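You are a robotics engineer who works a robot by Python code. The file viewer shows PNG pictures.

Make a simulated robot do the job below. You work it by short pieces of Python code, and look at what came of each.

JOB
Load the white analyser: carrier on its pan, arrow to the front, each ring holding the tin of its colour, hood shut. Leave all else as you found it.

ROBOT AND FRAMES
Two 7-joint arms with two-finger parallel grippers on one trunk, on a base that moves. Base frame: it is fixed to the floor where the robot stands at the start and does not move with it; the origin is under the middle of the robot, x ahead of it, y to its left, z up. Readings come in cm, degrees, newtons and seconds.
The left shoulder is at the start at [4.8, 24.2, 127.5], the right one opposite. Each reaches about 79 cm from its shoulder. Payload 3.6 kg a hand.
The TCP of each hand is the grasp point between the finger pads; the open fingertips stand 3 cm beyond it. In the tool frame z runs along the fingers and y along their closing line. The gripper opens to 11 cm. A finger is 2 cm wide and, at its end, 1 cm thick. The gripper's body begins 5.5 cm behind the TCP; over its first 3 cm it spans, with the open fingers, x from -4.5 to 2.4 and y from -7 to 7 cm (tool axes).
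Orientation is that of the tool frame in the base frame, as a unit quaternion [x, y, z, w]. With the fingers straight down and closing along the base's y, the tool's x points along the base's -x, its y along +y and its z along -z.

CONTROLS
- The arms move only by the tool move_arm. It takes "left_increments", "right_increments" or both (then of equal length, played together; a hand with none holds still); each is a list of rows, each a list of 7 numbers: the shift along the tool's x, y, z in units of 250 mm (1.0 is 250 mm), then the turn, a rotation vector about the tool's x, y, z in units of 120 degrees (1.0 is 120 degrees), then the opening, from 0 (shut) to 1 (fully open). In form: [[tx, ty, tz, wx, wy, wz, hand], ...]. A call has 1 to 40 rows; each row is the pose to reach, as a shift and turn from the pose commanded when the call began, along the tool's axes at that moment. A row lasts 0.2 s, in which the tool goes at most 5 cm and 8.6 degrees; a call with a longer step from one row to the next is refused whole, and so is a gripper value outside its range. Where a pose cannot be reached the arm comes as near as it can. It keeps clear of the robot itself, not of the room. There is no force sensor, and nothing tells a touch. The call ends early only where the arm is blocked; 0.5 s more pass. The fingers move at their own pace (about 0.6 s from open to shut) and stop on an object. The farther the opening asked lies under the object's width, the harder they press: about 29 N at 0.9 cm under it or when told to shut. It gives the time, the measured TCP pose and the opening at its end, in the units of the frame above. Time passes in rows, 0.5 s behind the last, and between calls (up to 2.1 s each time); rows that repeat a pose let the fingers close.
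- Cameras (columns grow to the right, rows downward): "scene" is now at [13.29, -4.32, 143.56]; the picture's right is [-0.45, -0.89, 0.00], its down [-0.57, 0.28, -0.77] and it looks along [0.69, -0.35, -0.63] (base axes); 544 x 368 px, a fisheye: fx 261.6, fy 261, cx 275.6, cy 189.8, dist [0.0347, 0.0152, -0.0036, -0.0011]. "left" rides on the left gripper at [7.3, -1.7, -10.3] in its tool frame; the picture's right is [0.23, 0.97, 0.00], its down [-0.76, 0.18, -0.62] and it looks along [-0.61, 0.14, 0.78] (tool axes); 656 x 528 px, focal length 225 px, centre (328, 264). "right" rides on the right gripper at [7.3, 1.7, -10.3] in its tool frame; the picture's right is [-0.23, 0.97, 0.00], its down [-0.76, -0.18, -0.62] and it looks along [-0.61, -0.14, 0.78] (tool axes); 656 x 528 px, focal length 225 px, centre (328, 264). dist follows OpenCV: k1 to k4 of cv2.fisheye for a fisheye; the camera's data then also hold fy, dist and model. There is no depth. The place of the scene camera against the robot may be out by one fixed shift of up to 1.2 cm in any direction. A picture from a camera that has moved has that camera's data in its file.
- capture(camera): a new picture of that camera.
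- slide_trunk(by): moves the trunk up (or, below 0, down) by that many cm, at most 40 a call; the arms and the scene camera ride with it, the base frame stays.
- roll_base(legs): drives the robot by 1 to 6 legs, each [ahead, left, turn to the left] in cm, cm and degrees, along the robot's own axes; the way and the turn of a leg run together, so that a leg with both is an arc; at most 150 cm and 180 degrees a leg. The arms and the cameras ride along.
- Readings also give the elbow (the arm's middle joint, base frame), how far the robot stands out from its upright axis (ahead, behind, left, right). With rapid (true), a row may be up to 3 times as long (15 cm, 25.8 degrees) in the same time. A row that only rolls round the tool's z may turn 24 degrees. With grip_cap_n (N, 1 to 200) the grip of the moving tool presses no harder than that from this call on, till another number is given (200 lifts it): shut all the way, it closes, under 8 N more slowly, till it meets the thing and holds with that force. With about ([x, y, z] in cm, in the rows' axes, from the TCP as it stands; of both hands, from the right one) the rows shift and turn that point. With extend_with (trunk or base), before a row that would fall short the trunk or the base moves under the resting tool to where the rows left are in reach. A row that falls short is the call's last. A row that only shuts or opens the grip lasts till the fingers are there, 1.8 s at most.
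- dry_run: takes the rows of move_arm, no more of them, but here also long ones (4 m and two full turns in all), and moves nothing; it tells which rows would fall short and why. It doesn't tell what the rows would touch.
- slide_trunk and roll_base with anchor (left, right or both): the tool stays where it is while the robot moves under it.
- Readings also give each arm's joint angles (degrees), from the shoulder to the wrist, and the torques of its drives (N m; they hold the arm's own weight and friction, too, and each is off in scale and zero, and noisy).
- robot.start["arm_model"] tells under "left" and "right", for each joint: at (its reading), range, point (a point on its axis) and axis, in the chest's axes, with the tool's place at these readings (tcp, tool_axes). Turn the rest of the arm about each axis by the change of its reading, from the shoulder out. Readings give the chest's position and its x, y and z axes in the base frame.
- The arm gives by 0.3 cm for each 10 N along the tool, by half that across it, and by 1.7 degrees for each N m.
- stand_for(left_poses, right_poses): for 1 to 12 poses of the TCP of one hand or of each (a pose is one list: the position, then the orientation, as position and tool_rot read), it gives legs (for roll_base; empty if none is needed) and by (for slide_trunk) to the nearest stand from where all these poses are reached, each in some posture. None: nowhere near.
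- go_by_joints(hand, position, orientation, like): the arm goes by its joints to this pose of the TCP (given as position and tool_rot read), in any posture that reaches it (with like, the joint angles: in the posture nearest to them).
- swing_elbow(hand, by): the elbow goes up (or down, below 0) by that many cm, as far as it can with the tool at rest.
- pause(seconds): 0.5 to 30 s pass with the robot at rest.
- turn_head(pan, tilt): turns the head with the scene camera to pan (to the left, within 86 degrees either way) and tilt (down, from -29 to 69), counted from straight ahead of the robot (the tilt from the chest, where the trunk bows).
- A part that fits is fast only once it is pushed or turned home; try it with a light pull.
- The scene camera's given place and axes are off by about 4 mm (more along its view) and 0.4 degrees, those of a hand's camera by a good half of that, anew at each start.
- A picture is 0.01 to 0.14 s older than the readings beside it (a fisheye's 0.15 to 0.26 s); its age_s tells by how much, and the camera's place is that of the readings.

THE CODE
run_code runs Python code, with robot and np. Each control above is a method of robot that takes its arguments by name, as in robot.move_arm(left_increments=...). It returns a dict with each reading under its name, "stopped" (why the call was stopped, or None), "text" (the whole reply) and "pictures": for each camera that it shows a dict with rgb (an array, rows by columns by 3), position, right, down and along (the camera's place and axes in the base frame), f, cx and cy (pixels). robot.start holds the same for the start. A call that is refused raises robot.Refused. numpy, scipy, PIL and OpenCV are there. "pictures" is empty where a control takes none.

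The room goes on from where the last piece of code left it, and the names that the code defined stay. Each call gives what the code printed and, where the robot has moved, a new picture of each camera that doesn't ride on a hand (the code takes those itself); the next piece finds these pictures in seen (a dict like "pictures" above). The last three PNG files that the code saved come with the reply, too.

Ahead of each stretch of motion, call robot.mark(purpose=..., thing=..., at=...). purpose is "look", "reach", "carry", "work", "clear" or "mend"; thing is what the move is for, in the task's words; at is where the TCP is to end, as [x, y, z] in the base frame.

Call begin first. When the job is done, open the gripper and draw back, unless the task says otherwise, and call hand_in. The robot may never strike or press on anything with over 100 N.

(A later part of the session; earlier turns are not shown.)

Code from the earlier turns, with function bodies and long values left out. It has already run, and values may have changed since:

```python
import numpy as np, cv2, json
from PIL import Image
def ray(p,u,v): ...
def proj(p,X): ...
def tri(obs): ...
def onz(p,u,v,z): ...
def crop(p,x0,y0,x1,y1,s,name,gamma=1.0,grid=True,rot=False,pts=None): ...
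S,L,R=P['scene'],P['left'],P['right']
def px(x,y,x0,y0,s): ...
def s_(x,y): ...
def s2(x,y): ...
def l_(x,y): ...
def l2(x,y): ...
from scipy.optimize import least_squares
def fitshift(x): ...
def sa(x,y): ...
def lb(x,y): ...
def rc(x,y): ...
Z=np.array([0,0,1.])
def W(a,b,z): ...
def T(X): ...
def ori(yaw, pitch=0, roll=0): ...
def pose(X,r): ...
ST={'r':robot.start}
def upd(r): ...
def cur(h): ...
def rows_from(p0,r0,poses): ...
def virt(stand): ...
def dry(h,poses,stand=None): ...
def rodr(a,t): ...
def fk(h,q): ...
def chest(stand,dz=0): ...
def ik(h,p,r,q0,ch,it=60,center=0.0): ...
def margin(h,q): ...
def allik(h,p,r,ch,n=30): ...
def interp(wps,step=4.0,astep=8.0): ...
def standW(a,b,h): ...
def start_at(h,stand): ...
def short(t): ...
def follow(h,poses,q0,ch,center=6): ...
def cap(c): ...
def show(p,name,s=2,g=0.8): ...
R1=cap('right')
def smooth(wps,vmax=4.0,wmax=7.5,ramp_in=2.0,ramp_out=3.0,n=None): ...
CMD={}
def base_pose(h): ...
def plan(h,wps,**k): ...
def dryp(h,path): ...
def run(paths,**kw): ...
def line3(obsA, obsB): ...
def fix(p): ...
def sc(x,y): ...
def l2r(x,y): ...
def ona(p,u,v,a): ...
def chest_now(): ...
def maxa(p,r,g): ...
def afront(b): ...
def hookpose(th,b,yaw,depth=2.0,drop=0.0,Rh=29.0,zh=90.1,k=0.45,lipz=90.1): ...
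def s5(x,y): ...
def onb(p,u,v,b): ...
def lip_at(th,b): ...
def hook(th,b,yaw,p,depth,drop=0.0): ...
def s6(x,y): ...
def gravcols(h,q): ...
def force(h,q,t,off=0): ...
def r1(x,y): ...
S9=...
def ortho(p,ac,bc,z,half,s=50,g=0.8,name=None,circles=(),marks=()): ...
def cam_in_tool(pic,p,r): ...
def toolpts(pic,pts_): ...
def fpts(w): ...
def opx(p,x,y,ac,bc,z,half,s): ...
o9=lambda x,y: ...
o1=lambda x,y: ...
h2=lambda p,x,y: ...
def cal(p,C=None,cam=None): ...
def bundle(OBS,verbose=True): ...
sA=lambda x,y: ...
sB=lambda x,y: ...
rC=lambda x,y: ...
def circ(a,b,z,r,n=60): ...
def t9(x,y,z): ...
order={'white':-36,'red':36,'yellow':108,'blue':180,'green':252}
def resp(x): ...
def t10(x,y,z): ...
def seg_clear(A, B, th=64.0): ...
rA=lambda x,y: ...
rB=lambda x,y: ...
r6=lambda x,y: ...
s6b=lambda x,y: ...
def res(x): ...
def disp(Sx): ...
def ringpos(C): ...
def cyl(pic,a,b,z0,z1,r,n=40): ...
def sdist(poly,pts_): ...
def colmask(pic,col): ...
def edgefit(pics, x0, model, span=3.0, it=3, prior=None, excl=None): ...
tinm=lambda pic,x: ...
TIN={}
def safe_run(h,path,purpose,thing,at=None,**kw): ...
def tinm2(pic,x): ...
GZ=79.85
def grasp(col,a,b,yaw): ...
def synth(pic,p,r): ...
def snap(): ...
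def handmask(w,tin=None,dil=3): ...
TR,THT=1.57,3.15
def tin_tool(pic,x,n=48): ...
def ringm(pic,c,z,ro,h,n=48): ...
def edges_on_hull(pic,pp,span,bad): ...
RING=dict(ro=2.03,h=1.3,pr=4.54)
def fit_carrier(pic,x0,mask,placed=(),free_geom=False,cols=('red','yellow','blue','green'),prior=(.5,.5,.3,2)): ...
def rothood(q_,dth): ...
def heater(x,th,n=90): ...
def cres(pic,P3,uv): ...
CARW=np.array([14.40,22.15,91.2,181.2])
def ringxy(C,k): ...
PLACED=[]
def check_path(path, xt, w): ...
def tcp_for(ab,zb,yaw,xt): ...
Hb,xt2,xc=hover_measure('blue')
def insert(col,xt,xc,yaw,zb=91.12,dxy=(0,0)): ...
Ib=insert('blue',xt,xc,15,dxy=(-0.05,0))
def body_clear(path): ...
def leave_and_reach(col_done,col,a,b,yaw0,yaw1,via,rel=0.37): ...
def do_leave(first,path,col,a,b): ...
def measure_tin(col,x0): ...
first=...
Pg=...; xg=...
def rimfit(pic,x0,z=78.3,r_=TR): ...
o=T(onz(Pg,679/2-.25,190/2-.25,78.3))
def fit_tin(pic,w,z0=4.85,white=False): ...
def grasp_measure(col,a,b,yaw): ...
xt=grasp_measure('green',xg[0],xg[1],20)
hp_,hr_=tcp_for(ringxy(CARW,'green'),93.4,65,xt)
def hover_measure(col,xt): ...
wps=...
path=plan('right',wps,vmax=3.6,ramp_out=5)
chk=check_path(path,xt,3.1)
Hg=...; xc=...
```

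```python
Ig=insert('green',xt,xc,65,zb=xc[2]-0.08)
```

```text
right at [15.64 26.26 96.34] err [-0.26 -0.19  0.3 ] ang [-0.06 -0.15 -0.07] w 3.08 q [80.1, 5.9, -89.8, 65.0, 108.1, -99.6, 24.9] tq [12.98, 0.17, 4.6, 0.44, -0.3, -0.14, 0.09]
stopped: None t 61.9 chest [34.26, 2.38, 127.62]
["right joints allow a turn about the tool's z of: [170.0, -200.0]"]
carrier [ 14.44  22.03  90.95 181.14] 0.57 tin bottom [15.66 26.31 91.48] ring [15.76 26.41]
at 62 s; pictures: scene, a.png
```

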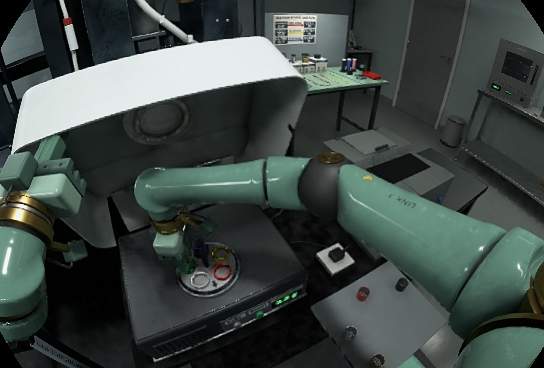

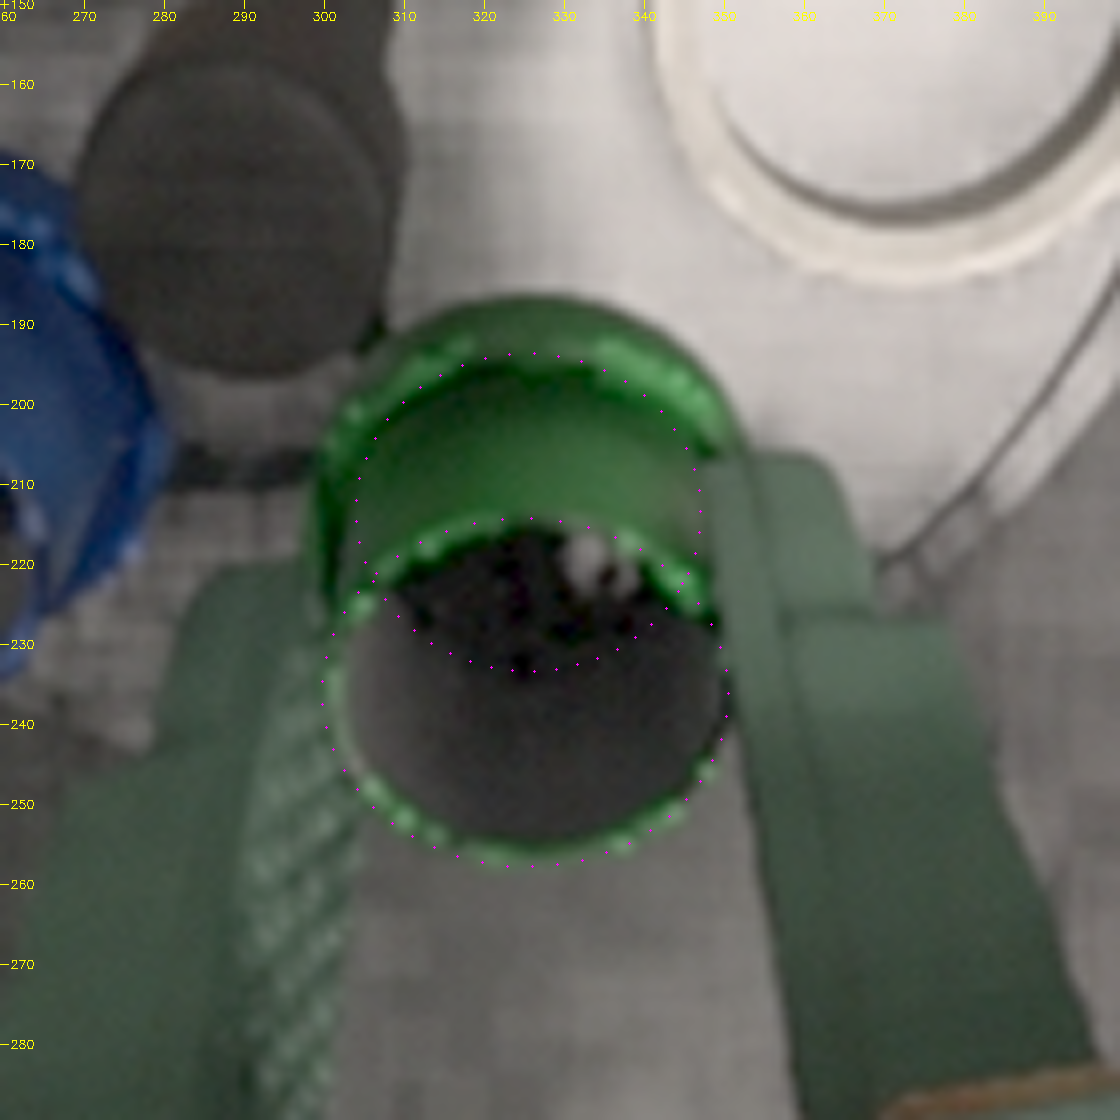

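```python
for pic in (Hg,Ig):
    x,E,m2=fit_carrier(pic,CARW,handmask(pic['w'],xt),placed=PLACED,prior=(.5,.5,.5,2));p,r=pic['tcp']
    print(x[:4],round(m2,2),T(p+r.apply(xt)),ringxy(x,'green'),'height',T(p+r.apply(xt))[2]-x[2])
crop(Ig,150,0,450,290,4,'a.png',0.6,pts=np.vstack([ringm(Ig,ringxy(x,k),x[2],RING['ro'],RING['h']) for k in order]))
crop(cap('scene'),160,220,260,310,9,'c.png',0.7)
for pic,xt_ in ((Hb,np.array([-0.21,-0.05,5.02])),(Ib,np.array([-0.21,-0.05,5.02]))):
    x,E,m2=fit_carrier(pic,CARW,handmask(pic['w'],xt_),prior=(.5,.5,.5,2));p,r=pic['tcp']
    print(x[:4],round(m2,2),'height',T(p+r.apply(xt_))[2]-x[2])
```

```text
[ 14.58  22.14  91.27 180.72] 0.37 [15.9  26.48 93.26] [15.94 26.5 ] height 1.9935973407900178
[ 14.44  22.04  90.95 181.11] 0.49 [15.66 26.31 91.48] [15.77 26.41] height 0.5310759967842529
[ 14.48  22.14  90.92 181.22] 0.5 height 2.415488276231656
[ 14.47  22.06  91.26 180.9 ] 0.41 height 0.06463132392950399
at 62 s; pictures: a.png, c.png
```

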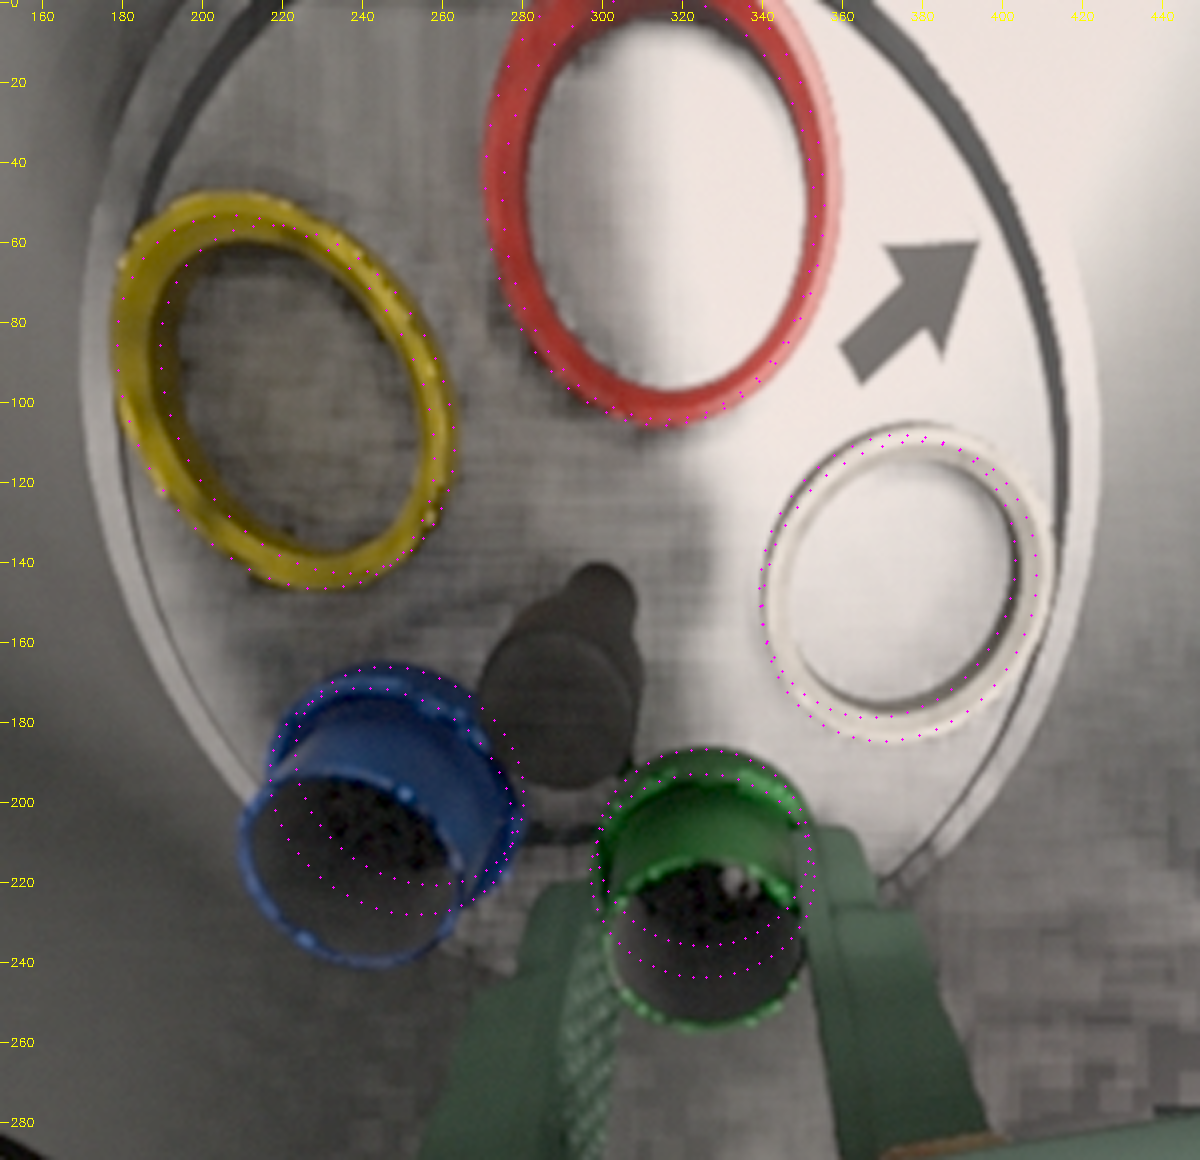

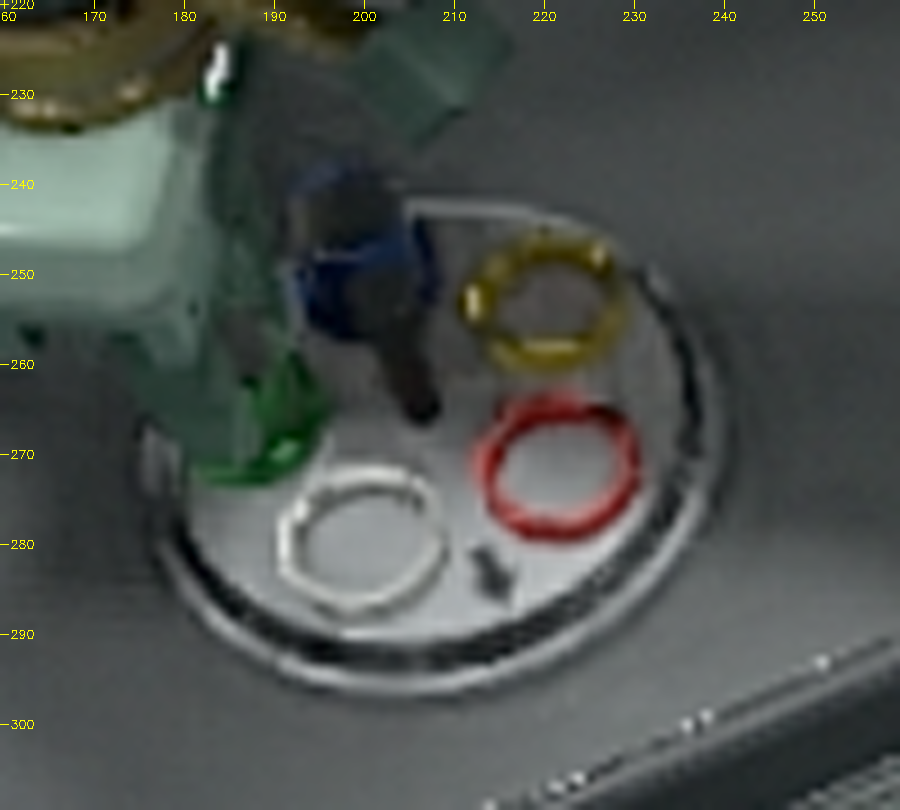

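```python
print(T(onz(cal(R1),*r1(850,193)[1:],78.3)),T(onz(cal(L),*l_(720,365)[1:],78.3)),T(onz(cal(S9),*sA(620,735),78.3)))
ya,yb=-21.55,-5.0
for yw in (0,-20):
    first,path,chk=leave_and_reach('green','yellow',ya,yb,65,yw,[(13.5,25.5,101.5,62,0.38),(4,14,100,45),(-5,3,94.5,25),(-15,-3.5,88,yw+8),(ya+0.8,yb,85,yw)])
    hp_,hr_=tcp_for(ringxy(CARW,'yellow'),93.4,-55,np.array([0,0,4.85]))
    back=interp([path[-1],(W(ya,yb,GZ),ori(yw),0),(W(ya+1,yb,85),ori(yw),0),(W(-12,-3,89),ori(yw-10),0),(W(-4,3,96),ori(-35),0),(W(6,11,100),ori(-50),0),(hp_,hr_,0)],step=5,astep=10)
    print(yw,dryp('right',path+back))
```

```text
[-22.02  -5.12  78.3 ] [-21.93  -5.03  78.3 ] [-21.86  -5.1   78.3 ]
18 {'knob': np.float64(1.6), 'tins': np.float64(1.3), 'deck': np.float64(3.4)} body 7.5
0 every row is in reach
20 {'knob': np.float64(1.6), 'tins': np.float64(1.3), 'deck': np.float64(3.4)} body 8.2
-20 every row is in reach
at 62 s; pictures: scene
```

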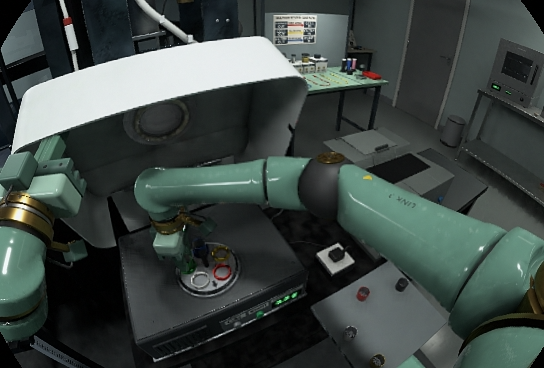

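```python
ya,yb=-21.95,-5.1;yw=0
first,path,chk=leave_and_reach('green','yellow',ya,yb,65,yw,[(13.5,25.5,101.5,62,0.38),(4,14,99.5,45),(-4.5,2.5,94,25),(-14.5,-3.8,87.5,yw+8),(ya+0.8,yb,84.6,yw)])
f=follow('right',path,ST['r']['right_joint angles'],chest_now(),center=0);print([round(x[0][3]) for x in f])
if min(chk.values())>=1.1 and dryp('right',path).startswith('every') and max(x[0][3] for x in f)<141:
    do_leave(first,path,'yellow',ya,yb)
    xy_,Py=measure_tin('yellow',[ya,yb])
    crop(cap('scene'),160,220,260,310,9,'c.png',0.7)
```

```text
19 {'knob': np.float64(1.5), 'tins': np.float64(1.2), 'deck': np.float64(3.0)} body 7.4
[65, 66, 73, 85, 95, 103, 110, 117, 122, 125, 129, 131, 133, 135, 136, 137, 137, 136, 135]
right at [15.82 26.27 96.18] err [-0.08 -0.18  0.14] ang [-0.13 -0.3  -0.07] w 4.06 q [79.9, 5.9, -89.8, 64.8, 108.0, -99.5, 24.6] tq [16.51, -0.34, 5.98, 1.6, -0.09, -0.2, 0.11]
stopped: None t 62.6 chest [34.3, 2.36, 127.6]
["right joints allow a turn about the tool's z of: [170.0, -200.0]"]
right at [-22.05  -5.05  83.44] err [-0.1   0.05  0.14] ang [-0.27 -0.18  0.01] w 4.85 q [46.4, 81.1, -111.8, 135.4, 42.5, -64.5, 95.5] tq [2.1, 6.93, 2.29, 4.11, -0.01, -0.16, 0.03]
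stopped: None t 67.4 chest [34.28, 2.35, 127.61]
["right joints allow a turn about the tool's z of: [80.0, -270.0]"]
elbow [-27.85 -26.33 121.23] left [ 11.24  37.53 130.49]
yellow [-22.06  -5.15] 58 0.2969288613941359
at 67 s; pictures: scene, a.png, b.png, c.png
```

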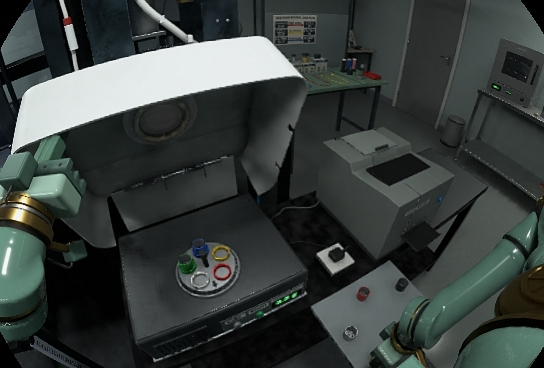

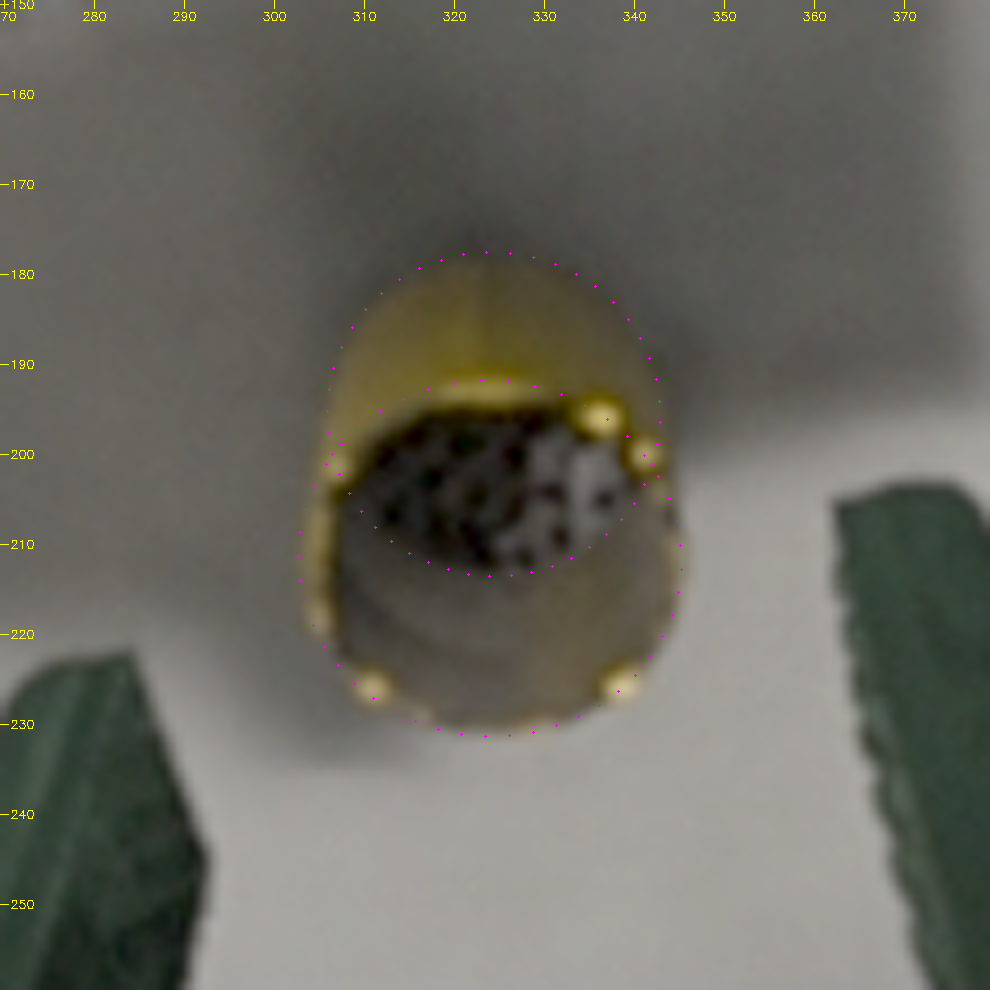

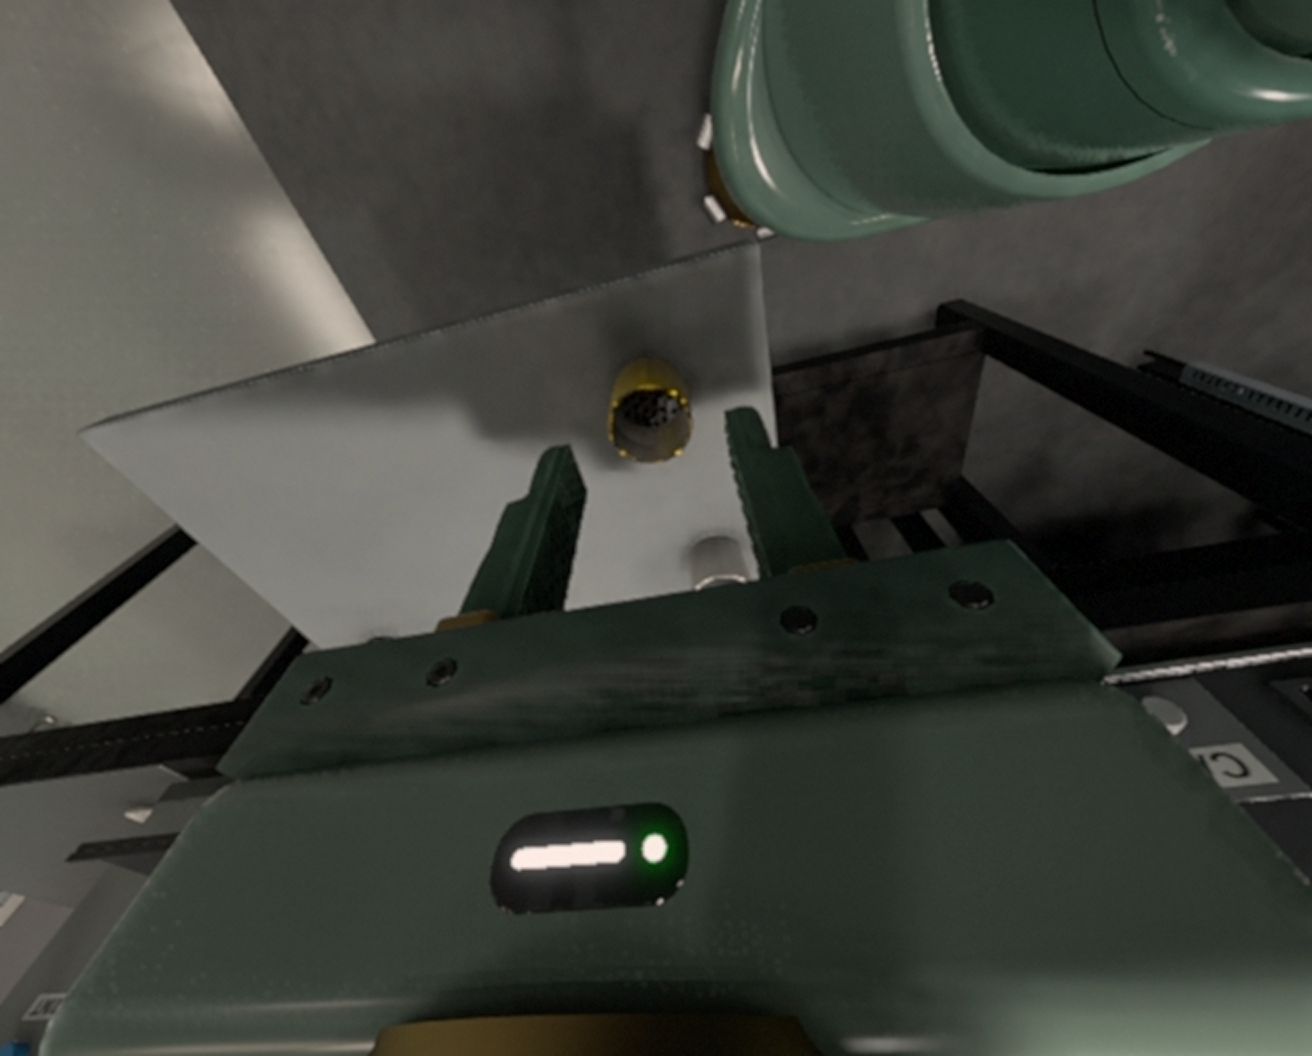

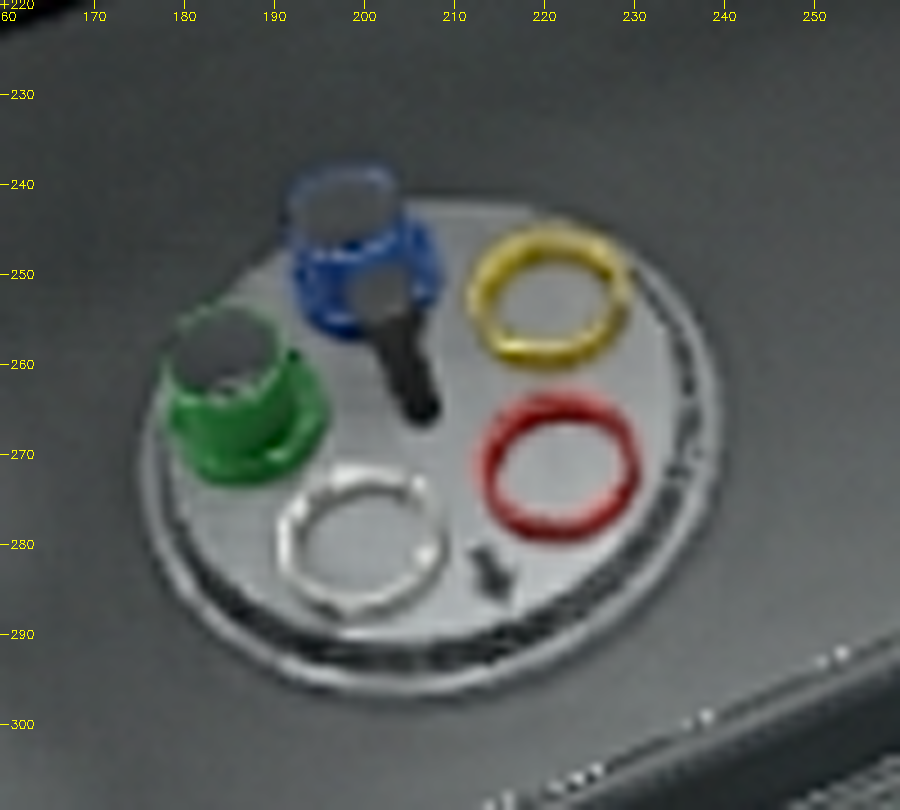

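```python
CARW=np.array([14.47,22.1,91.2,181.0])
xt=grasp_measure('yellow',xy_[0],xy_[1],0)
Image.open('a.png').save('g.png')
CMD.pop('right',None)
hp_,hr_=tcp_for(ringxy(CARW,'yellow'),93.4,-55,xt)
wps=[(W(-21,-5.1,84.5),ori(0),0),(W(-12,-4,89.5),ori(-10),0),(W(-3.5,1.5,96.5),ori(-25),0),(W(6,9.5,100.2),ori(-43),0),(W(13.8,15.6,100),ori(-54),0),(hp_,hr_,0)]
path=plan('right',wps,vmax=3.6,ramp_out=5);chk=check_path(path,xt,3.1);print(len(path),chk,body_clear(path))
f=follow('right',path,ST['r']['right_joint angles'],chest_now(),center=0);print([round(x[0][3]) for x in f],f[-1][0])
if min(chk.values())>=1.0 and 2.9<ST['r']['right_width']<3.25 and abs(xt[0])<0.4 and max(x[0][3] for x in f)<141:
    r=safe_run('right',path,'carry','yellow tin',at=hp_-Z*2.2)
    if r: Hy,xc=hover_measure('yellow',xt)
```

```text
right at [-21.97  -5.11  79.91] err [0.08 0.04 0.06] ang [ 0.32 -0.18 -0.21] w 3.12 q [43.1, 75.8, -112.0, 128.5, 38.3, -61.5, 97.7] tq [2.37, 7.9, 1.94, 3.67, 0.0, -0.17, 0.03]
stopped: None t 69.6 chest [34.28, 2.36, 127.61]
["right joints allow a turn about the tool's z of: [80.0, -280.0]"]
in hand [-0.11 -0.02  4.89] 45 0.3541835027102138 z0 4.72999999999999
19 {'knob': np.float64(2.2), 'tins': np.float64(1.2), 'deck': np.float64(3.2)} 7.1
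[130, 135, 138, 138, 136, 135, 134, 133, 130, 126, 121, 115, 108, 100, 92, 86, 81, 78, 77] [ 83.3   20.51 -91.02  77.45 111.28 -99.63 142.74]
right at [15.84 17.61 98.63] err [-0.07 -0.27  0.34] ang [-0.11  0.23  0.18] w 3.11 q [84.0, 21.2, -92.2, 78.4, 111.5, -98.4, 142.8] tq [16.83, 1.19, 6.55, 1.04, -0.11, -0.17, 0.08]
stopped: None t 74.4 chest [34.3, 2.39, 127.78]
["right joints allow a turn about the tool's z of: [30.0, -320.0]"]
elbow [ -2.15  -4.83 121.84] left [ 11.23  37.53 130.49]
carrier [ 14.51  22.14  90.9  181.05] 0.31 {'red': 78, 'yellow': 21, 'blue': 38, 'green': 48}
tin bottom [15.9  17.52 93.74] ring [16.   17.82] need [0.1  0.29] height 2.8325355789908144
at 74 s; pictures: scene, g.png, a.png
```

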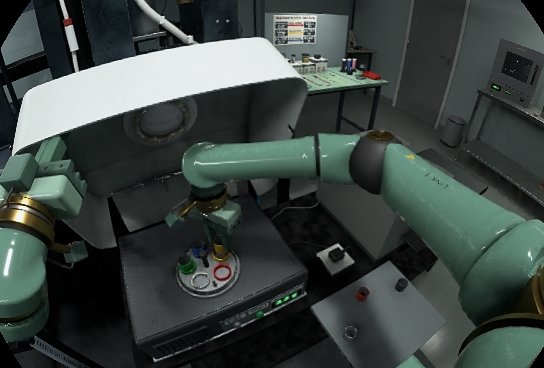

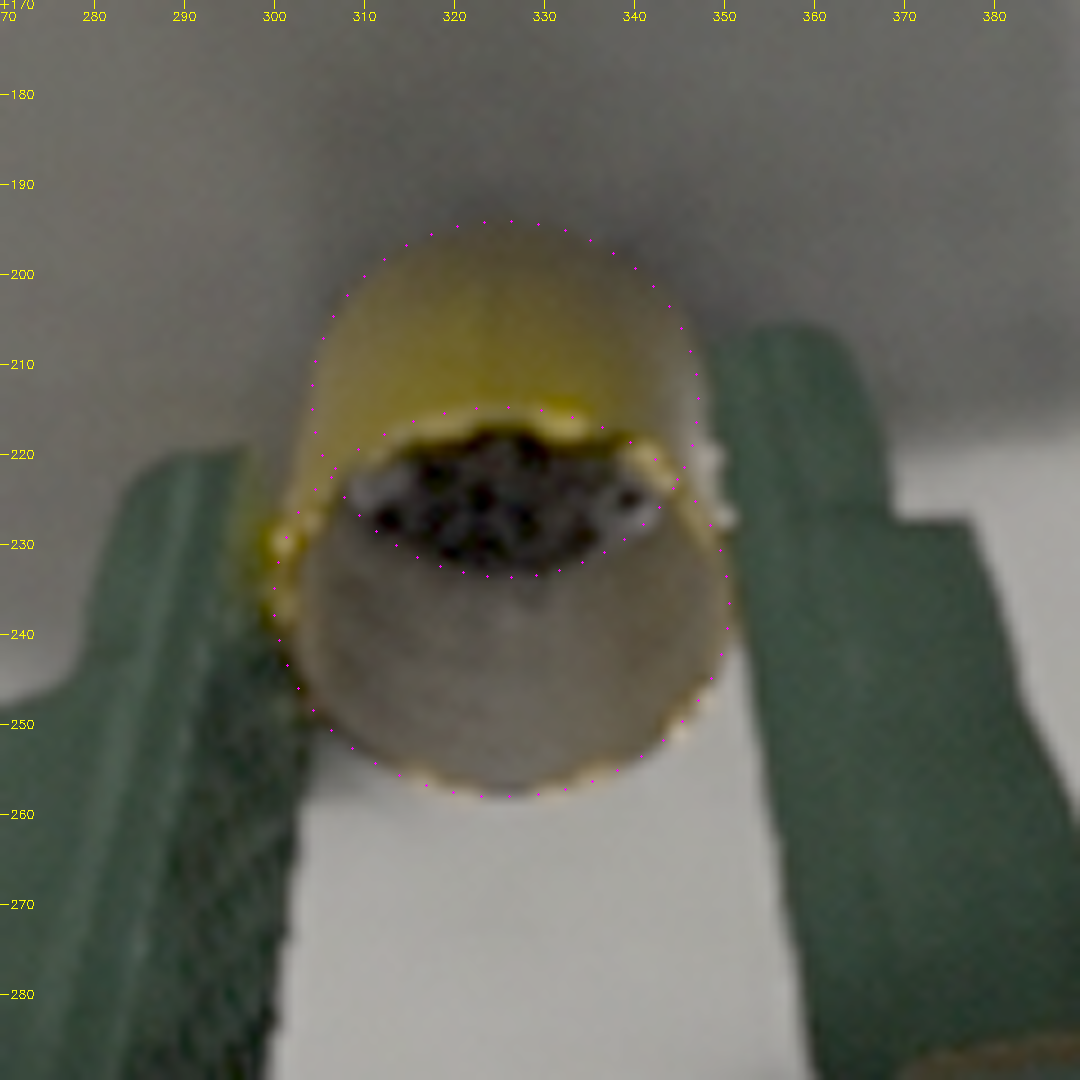

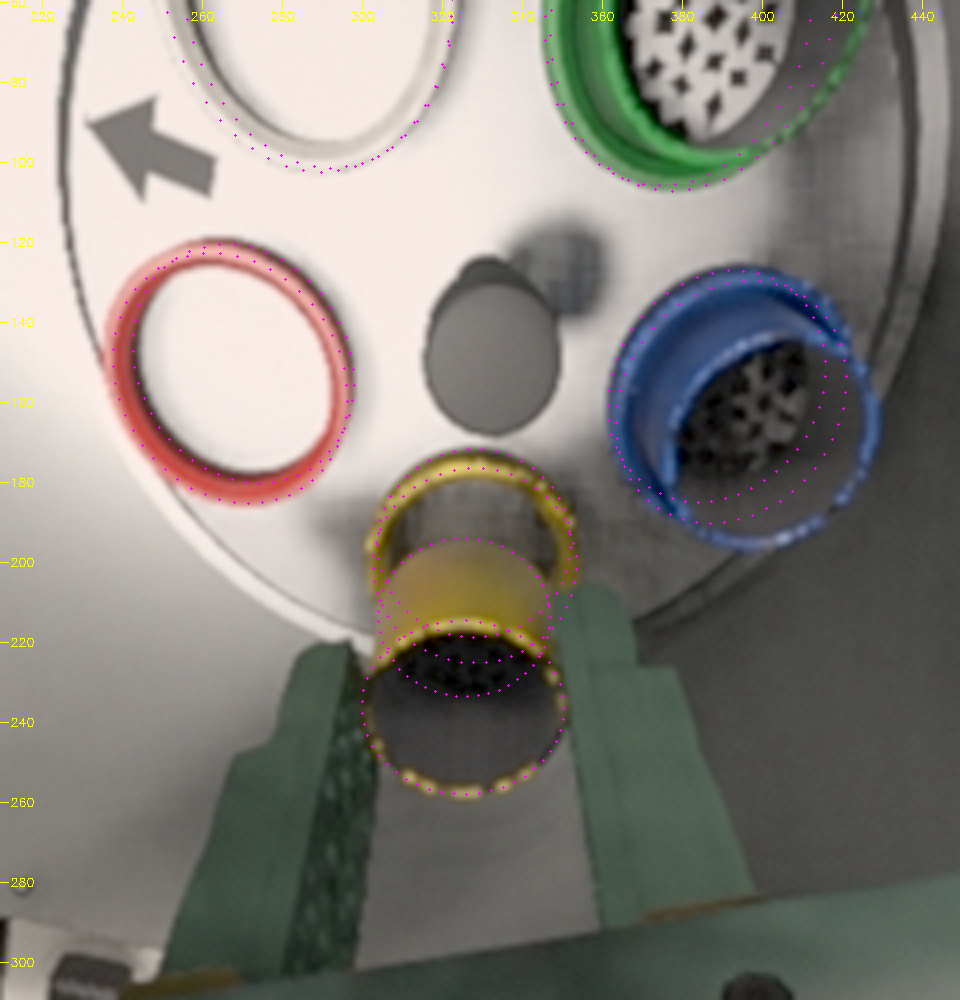

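```python
Iy=insert('yellow',xt,xc,-55,zb=91.15,dxy=(-0.03,0.04))
```

```text
right at [15.99 17.76 96.22] err [ 0.07 -0.19  0.18] ang [-0.11  0.23  0.25] w 3.11 q [81.4, 19.8, -92.5, 75.7, 108.6, -96.1, 140.8] tq [12.74, 1.53, 4.69, 0.8, -0.36, -0.06, 0.06]
stopped: None t 75.6 chest [34.25, 2.42, 127.79]
["right joints allow a turn about the tool's z of: [30.0, -310.0]"]
carrier [ 14.51  22.04  91.28 181.55] 0.45 tin bottom [16.05 17.68 91.33] ring [16.04 17.73]
at 76 s; pictures: scene, a.png
```

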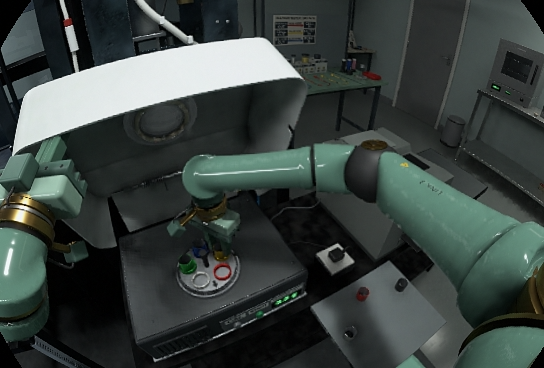

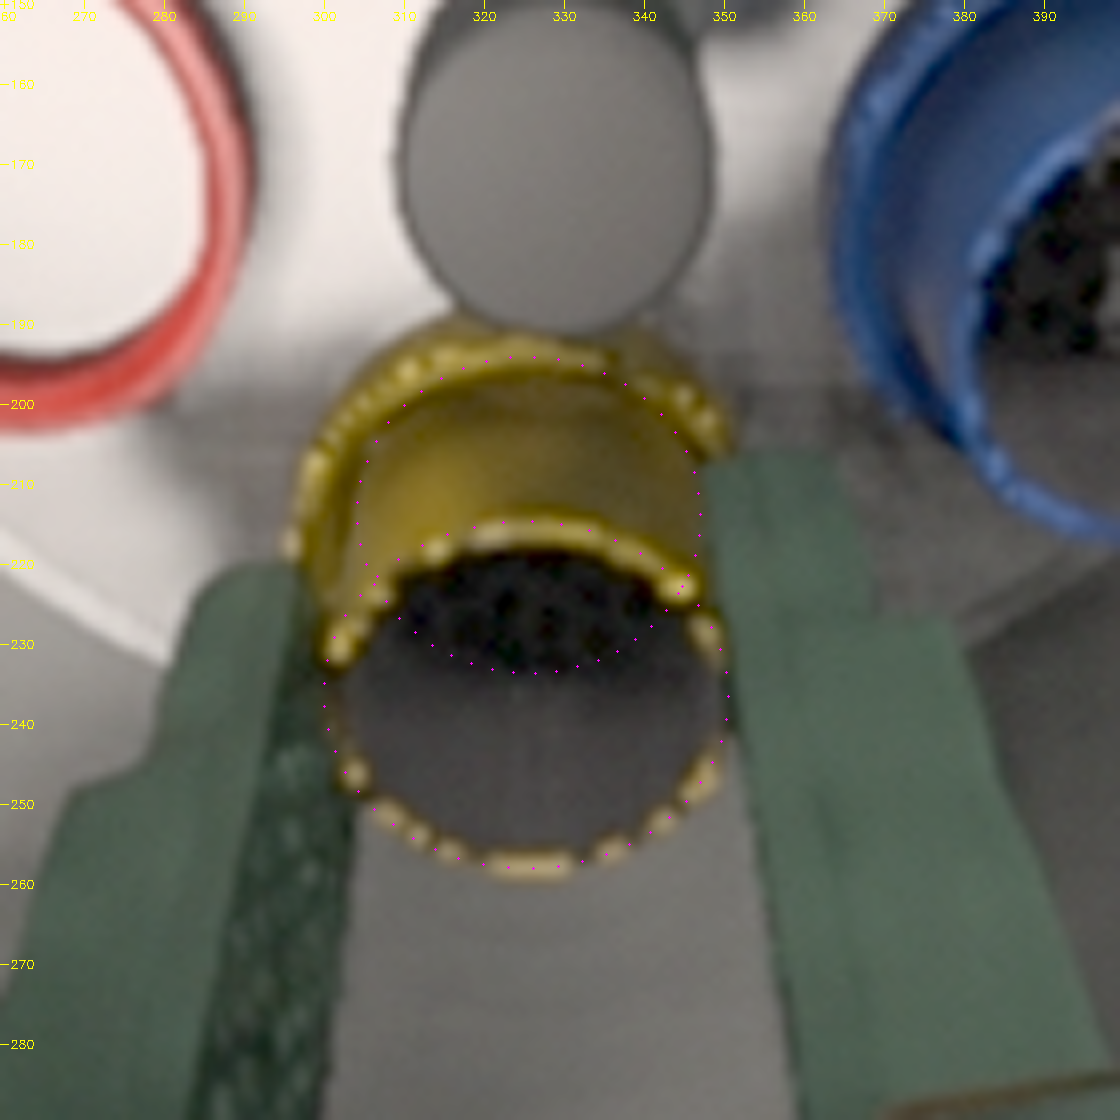

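```python
wa,wb=-12.05,-3.75;yw=-33
first,path,chk=leave_and_reach('yellow','white',wa,wb,-55,yw,[(13.5,15.5,100.6,-54,0.38),(4,8,99,-47),(-5,1,94,-40),(wa+1,wb+0.5,87,yw-1)])
f=follow('right',path,ST['r']['right_joint angles'],chest_now(),center=0);print([round(x[0][3]) for x in f])
if min(chk.values())>=0.9 and dryp('right',path).startswith('every') and max(x[0][3] for x in f)<141:
    do_leave(first,path,'white',wa,wb)
    xw,Pw_=measure_tin('white',[wa,wb])
    crop(cap('scene'),160,220,260,310,9,'c.png',0.7)
```

```text
15 {'knob': np.float64(2.5), 'tins': np.float64(1.2), 'deck': np.float64(3.0)} body 4.9
[76, 77, 84, 94, 103, 111, 118, 124, 128, 131, 132, 132, 129, 126, 125]
right at [16.07 17.8  95.92] err [ 0.15 -0.16 -0.12] ang [-0.02  0.16  0.25] w 4.09 q [81.1, 19.8, -92.5, 75.5, 108.3, -95.8, 140.6] tq [16.26, 0.75, 6.54, 1.39, -0.11, -0.14, 0.08]
stopped: None t 76.4 chest [34.3, 2.38, 127.77]
["right joints allow a turn about the tool's z of: [30.0, -310.0]"]
right at [-12.06  -3.72  83.18] err [-0.01  0.03 -0.12] ang [0.   0.   0.03] w 4.78 q [54.3, 71.5, -104.0, 125.3, 62.7, -69.2, 120.7] tq [4.59, 5.73, 3.89, 3.64, -0.15, -0.11, 0.12]
stopped: None t 79.7 chest [34.29, 2.38, 127.78]
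["right joints allow a turn about the tool's z of: [50.0, -300.0]"]
elbow [-22.88 -24.97 118.73] left [ 11.22  37.53 130.49]
white [-11.98  -3.69] 60 0.3296517895941662
at 80 s; pictures: scene, a.png, b.png, c.png
```

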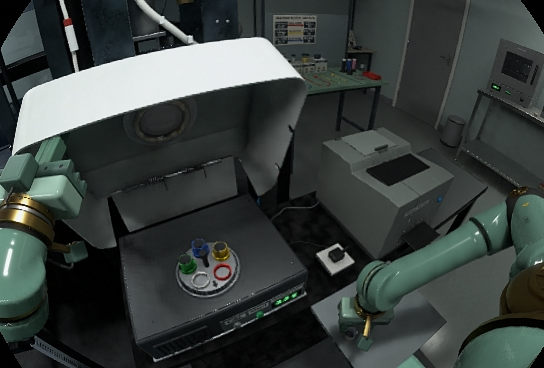

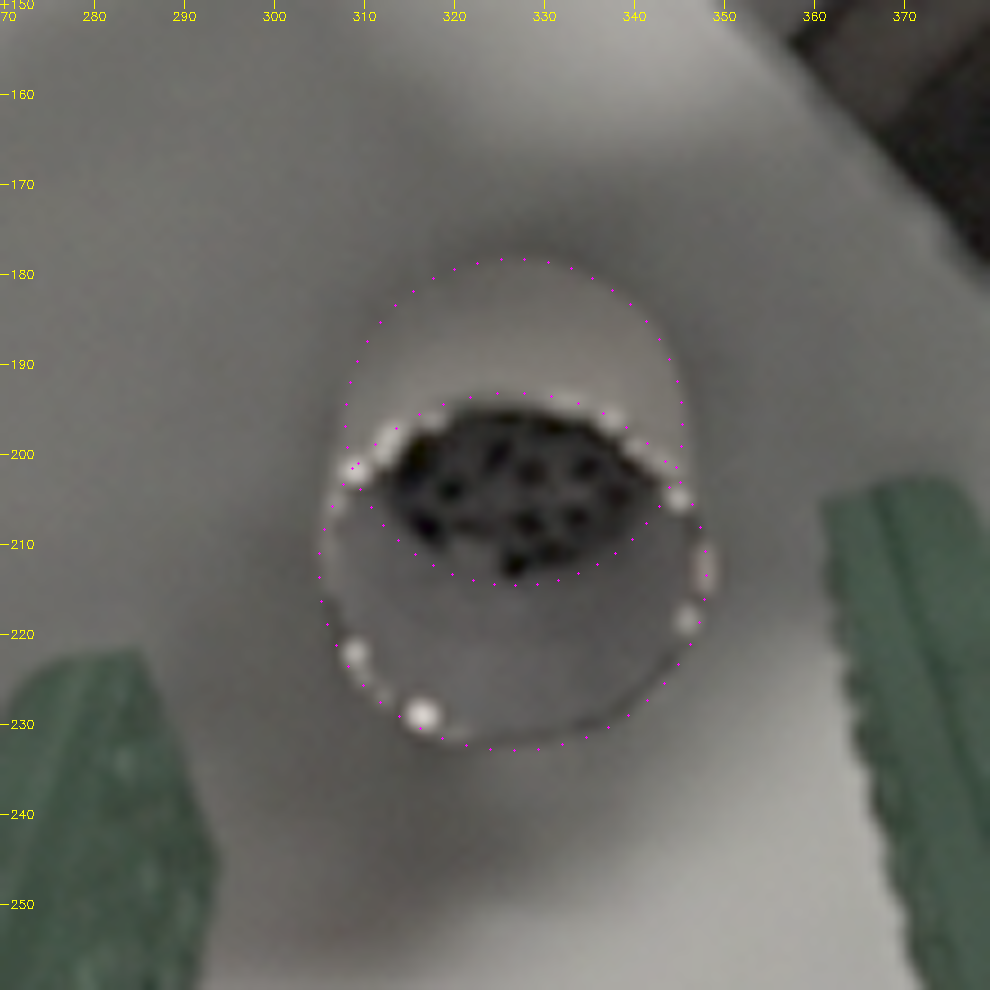

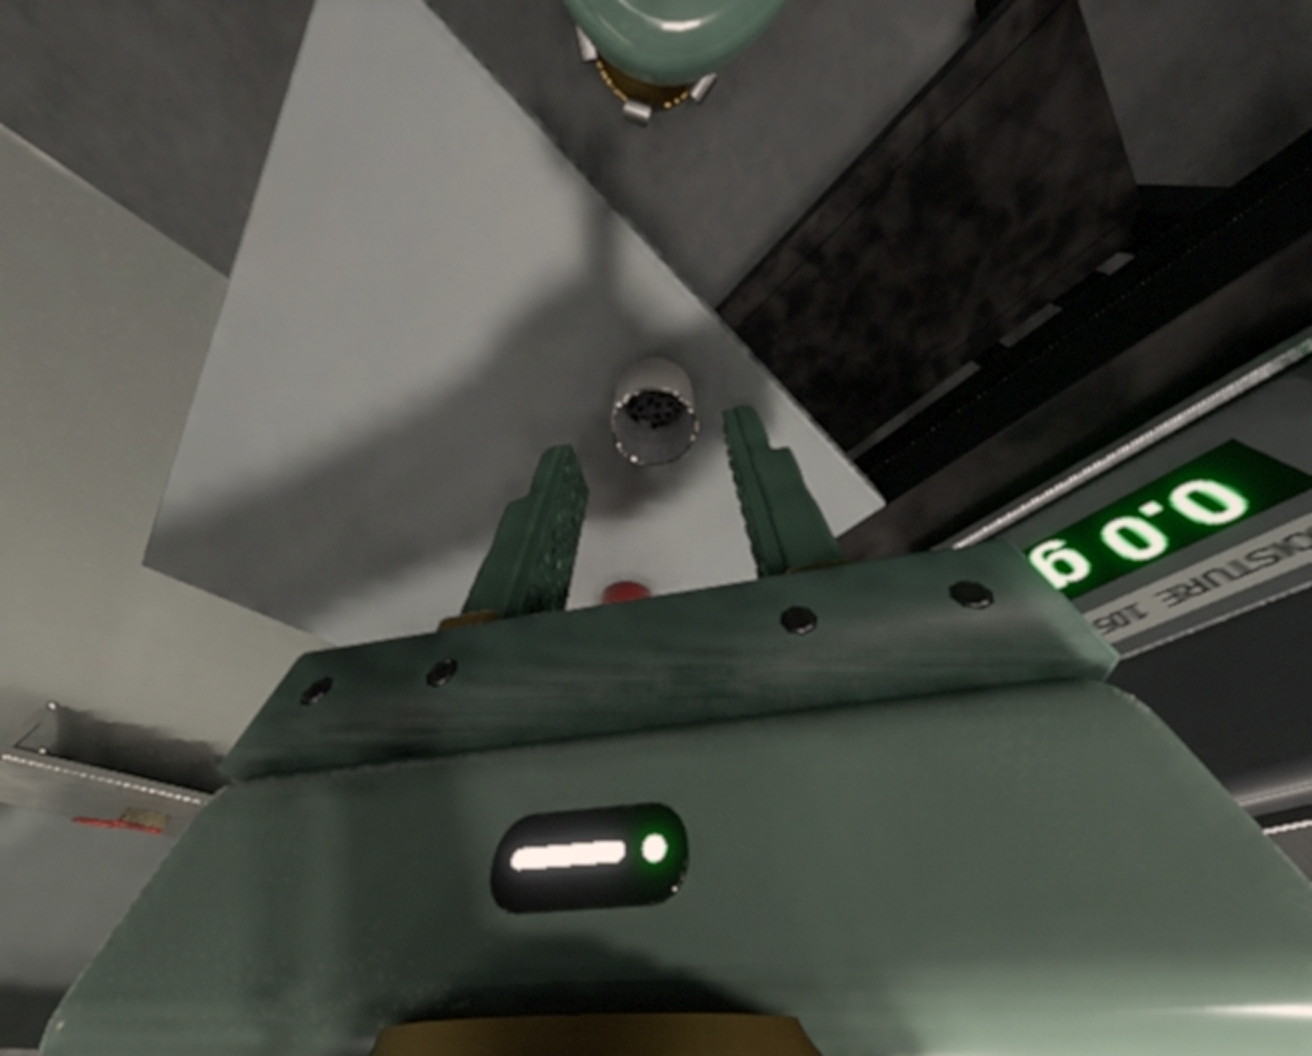

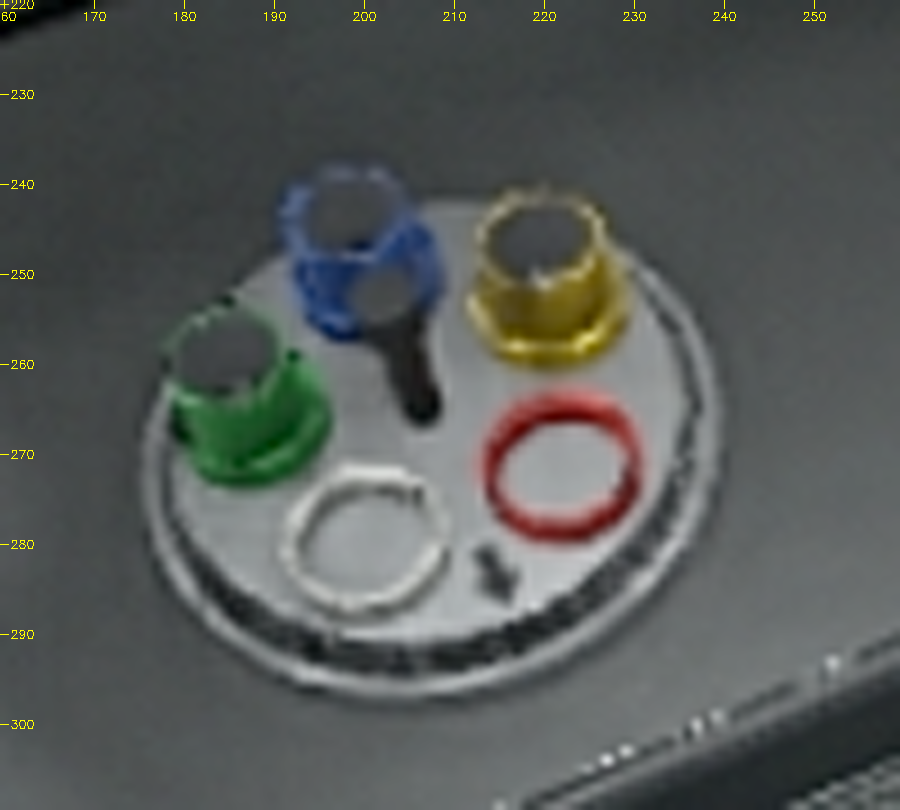

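```python
CARW=np.array([14.49,22.07,91.22,181.3])
xt=grasp_measure('white',xw[0],xw[1],-33)
Image.open('a.png').save('g.png')
CMD.pop('right',None)
hp_,hr_=tcp_for(ringxy(CARW,'white'),93.4,-33,xt)
wps=[(W(-11.7,-3.5,85),ori(-33),0),(W(-6,2,94),ori(-33),0),(W(1.5,13,99.8),ori(-33),0),(W(8,22.5,99.8),ori(-33),0),(hp_,hr_,0)]
path=plan('right',wps,vmax=3.6,ramp_out=5);chk=check_path(path,xt,3.1);print(len(path),chk,body_clear(path))
f=follow('right',path,ST['r']['right_joint angles'],chest_now(),center=0);print([round(x[0][3]) for x in f],f[-1][0])
if min(chk.values())>=1.0 and 2.9<ST['r']['right_width']<3.25 and abs(xt[0])<0.4 and max(x[0][3] for x in f)<141:
    r=safe_run('right',path,'carry','white tin',at=hp_-Z*2.2)
    if r: Hw,xc=hover_measure('white',xt)
```

```text
right at [-11.92  -3.75  79.85] err [ 0.06 -0.06  0.  ] ang [-0.05 -0.1   0.13] w 3.13 q [53.0, 67.4, -106.6, 118.9, 59.0, -64.1, 120.3] tq [5.85, 5.52, 3.79, 3.2, -0.05, -0.22, 0.08]
stopped: None t 82.3 chest [34.28, 2.39, 127.79]
["right joints allow a turn about the tool's z of: [50.0, -300.0]"]
in hand [-0.06 -0.02  4.87] 41 0.5479512301417628 z0 4.699999999999989
17 {'knob': np.float64(2.1), 'tins': np.float64(1.5), 'deck': np.float64(3.7)} 5.7
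[120, 125, 130, 133, 133, 133, 131, 129, 125, 120, 114, 107, 100, 94, 89, 86, 85] [  82.75   14.6   -92.61   85.1   110.05 -100.54  134.91]
right at [10.51 24.7  98.34] err [-0.18 -0.02  0.07] ang [0.   0.   0.03] w 3.13 q [83.6, 14.6, -94.1, 85.6, 110.1, -99.0, 135.0] tq [15.29, 0.88, 6.83, 1.38, -0.15, -0.11, 0.1]
stopped: None t 86.1 chest [34.31, 2.39, 127.74]
["right joints allow a turn about the tool's z of: [40.0, -320.0]"]
elbow [ -1.62  -1.49 121.33] left [ 11.21  37.52 130.48]
carrier [ 14.57  21.95  91.26 181.54] 0.28 {'red': 4, 'yellow': 7, 'blue': 0, 'green': 13}
tin bottom [10.55 24.65 93.47] ring [10.8  24.54] need [ 0.25 -0.11] height 2.2103813021588365
at 86 s; pictures: scene, g.png, a.png
```

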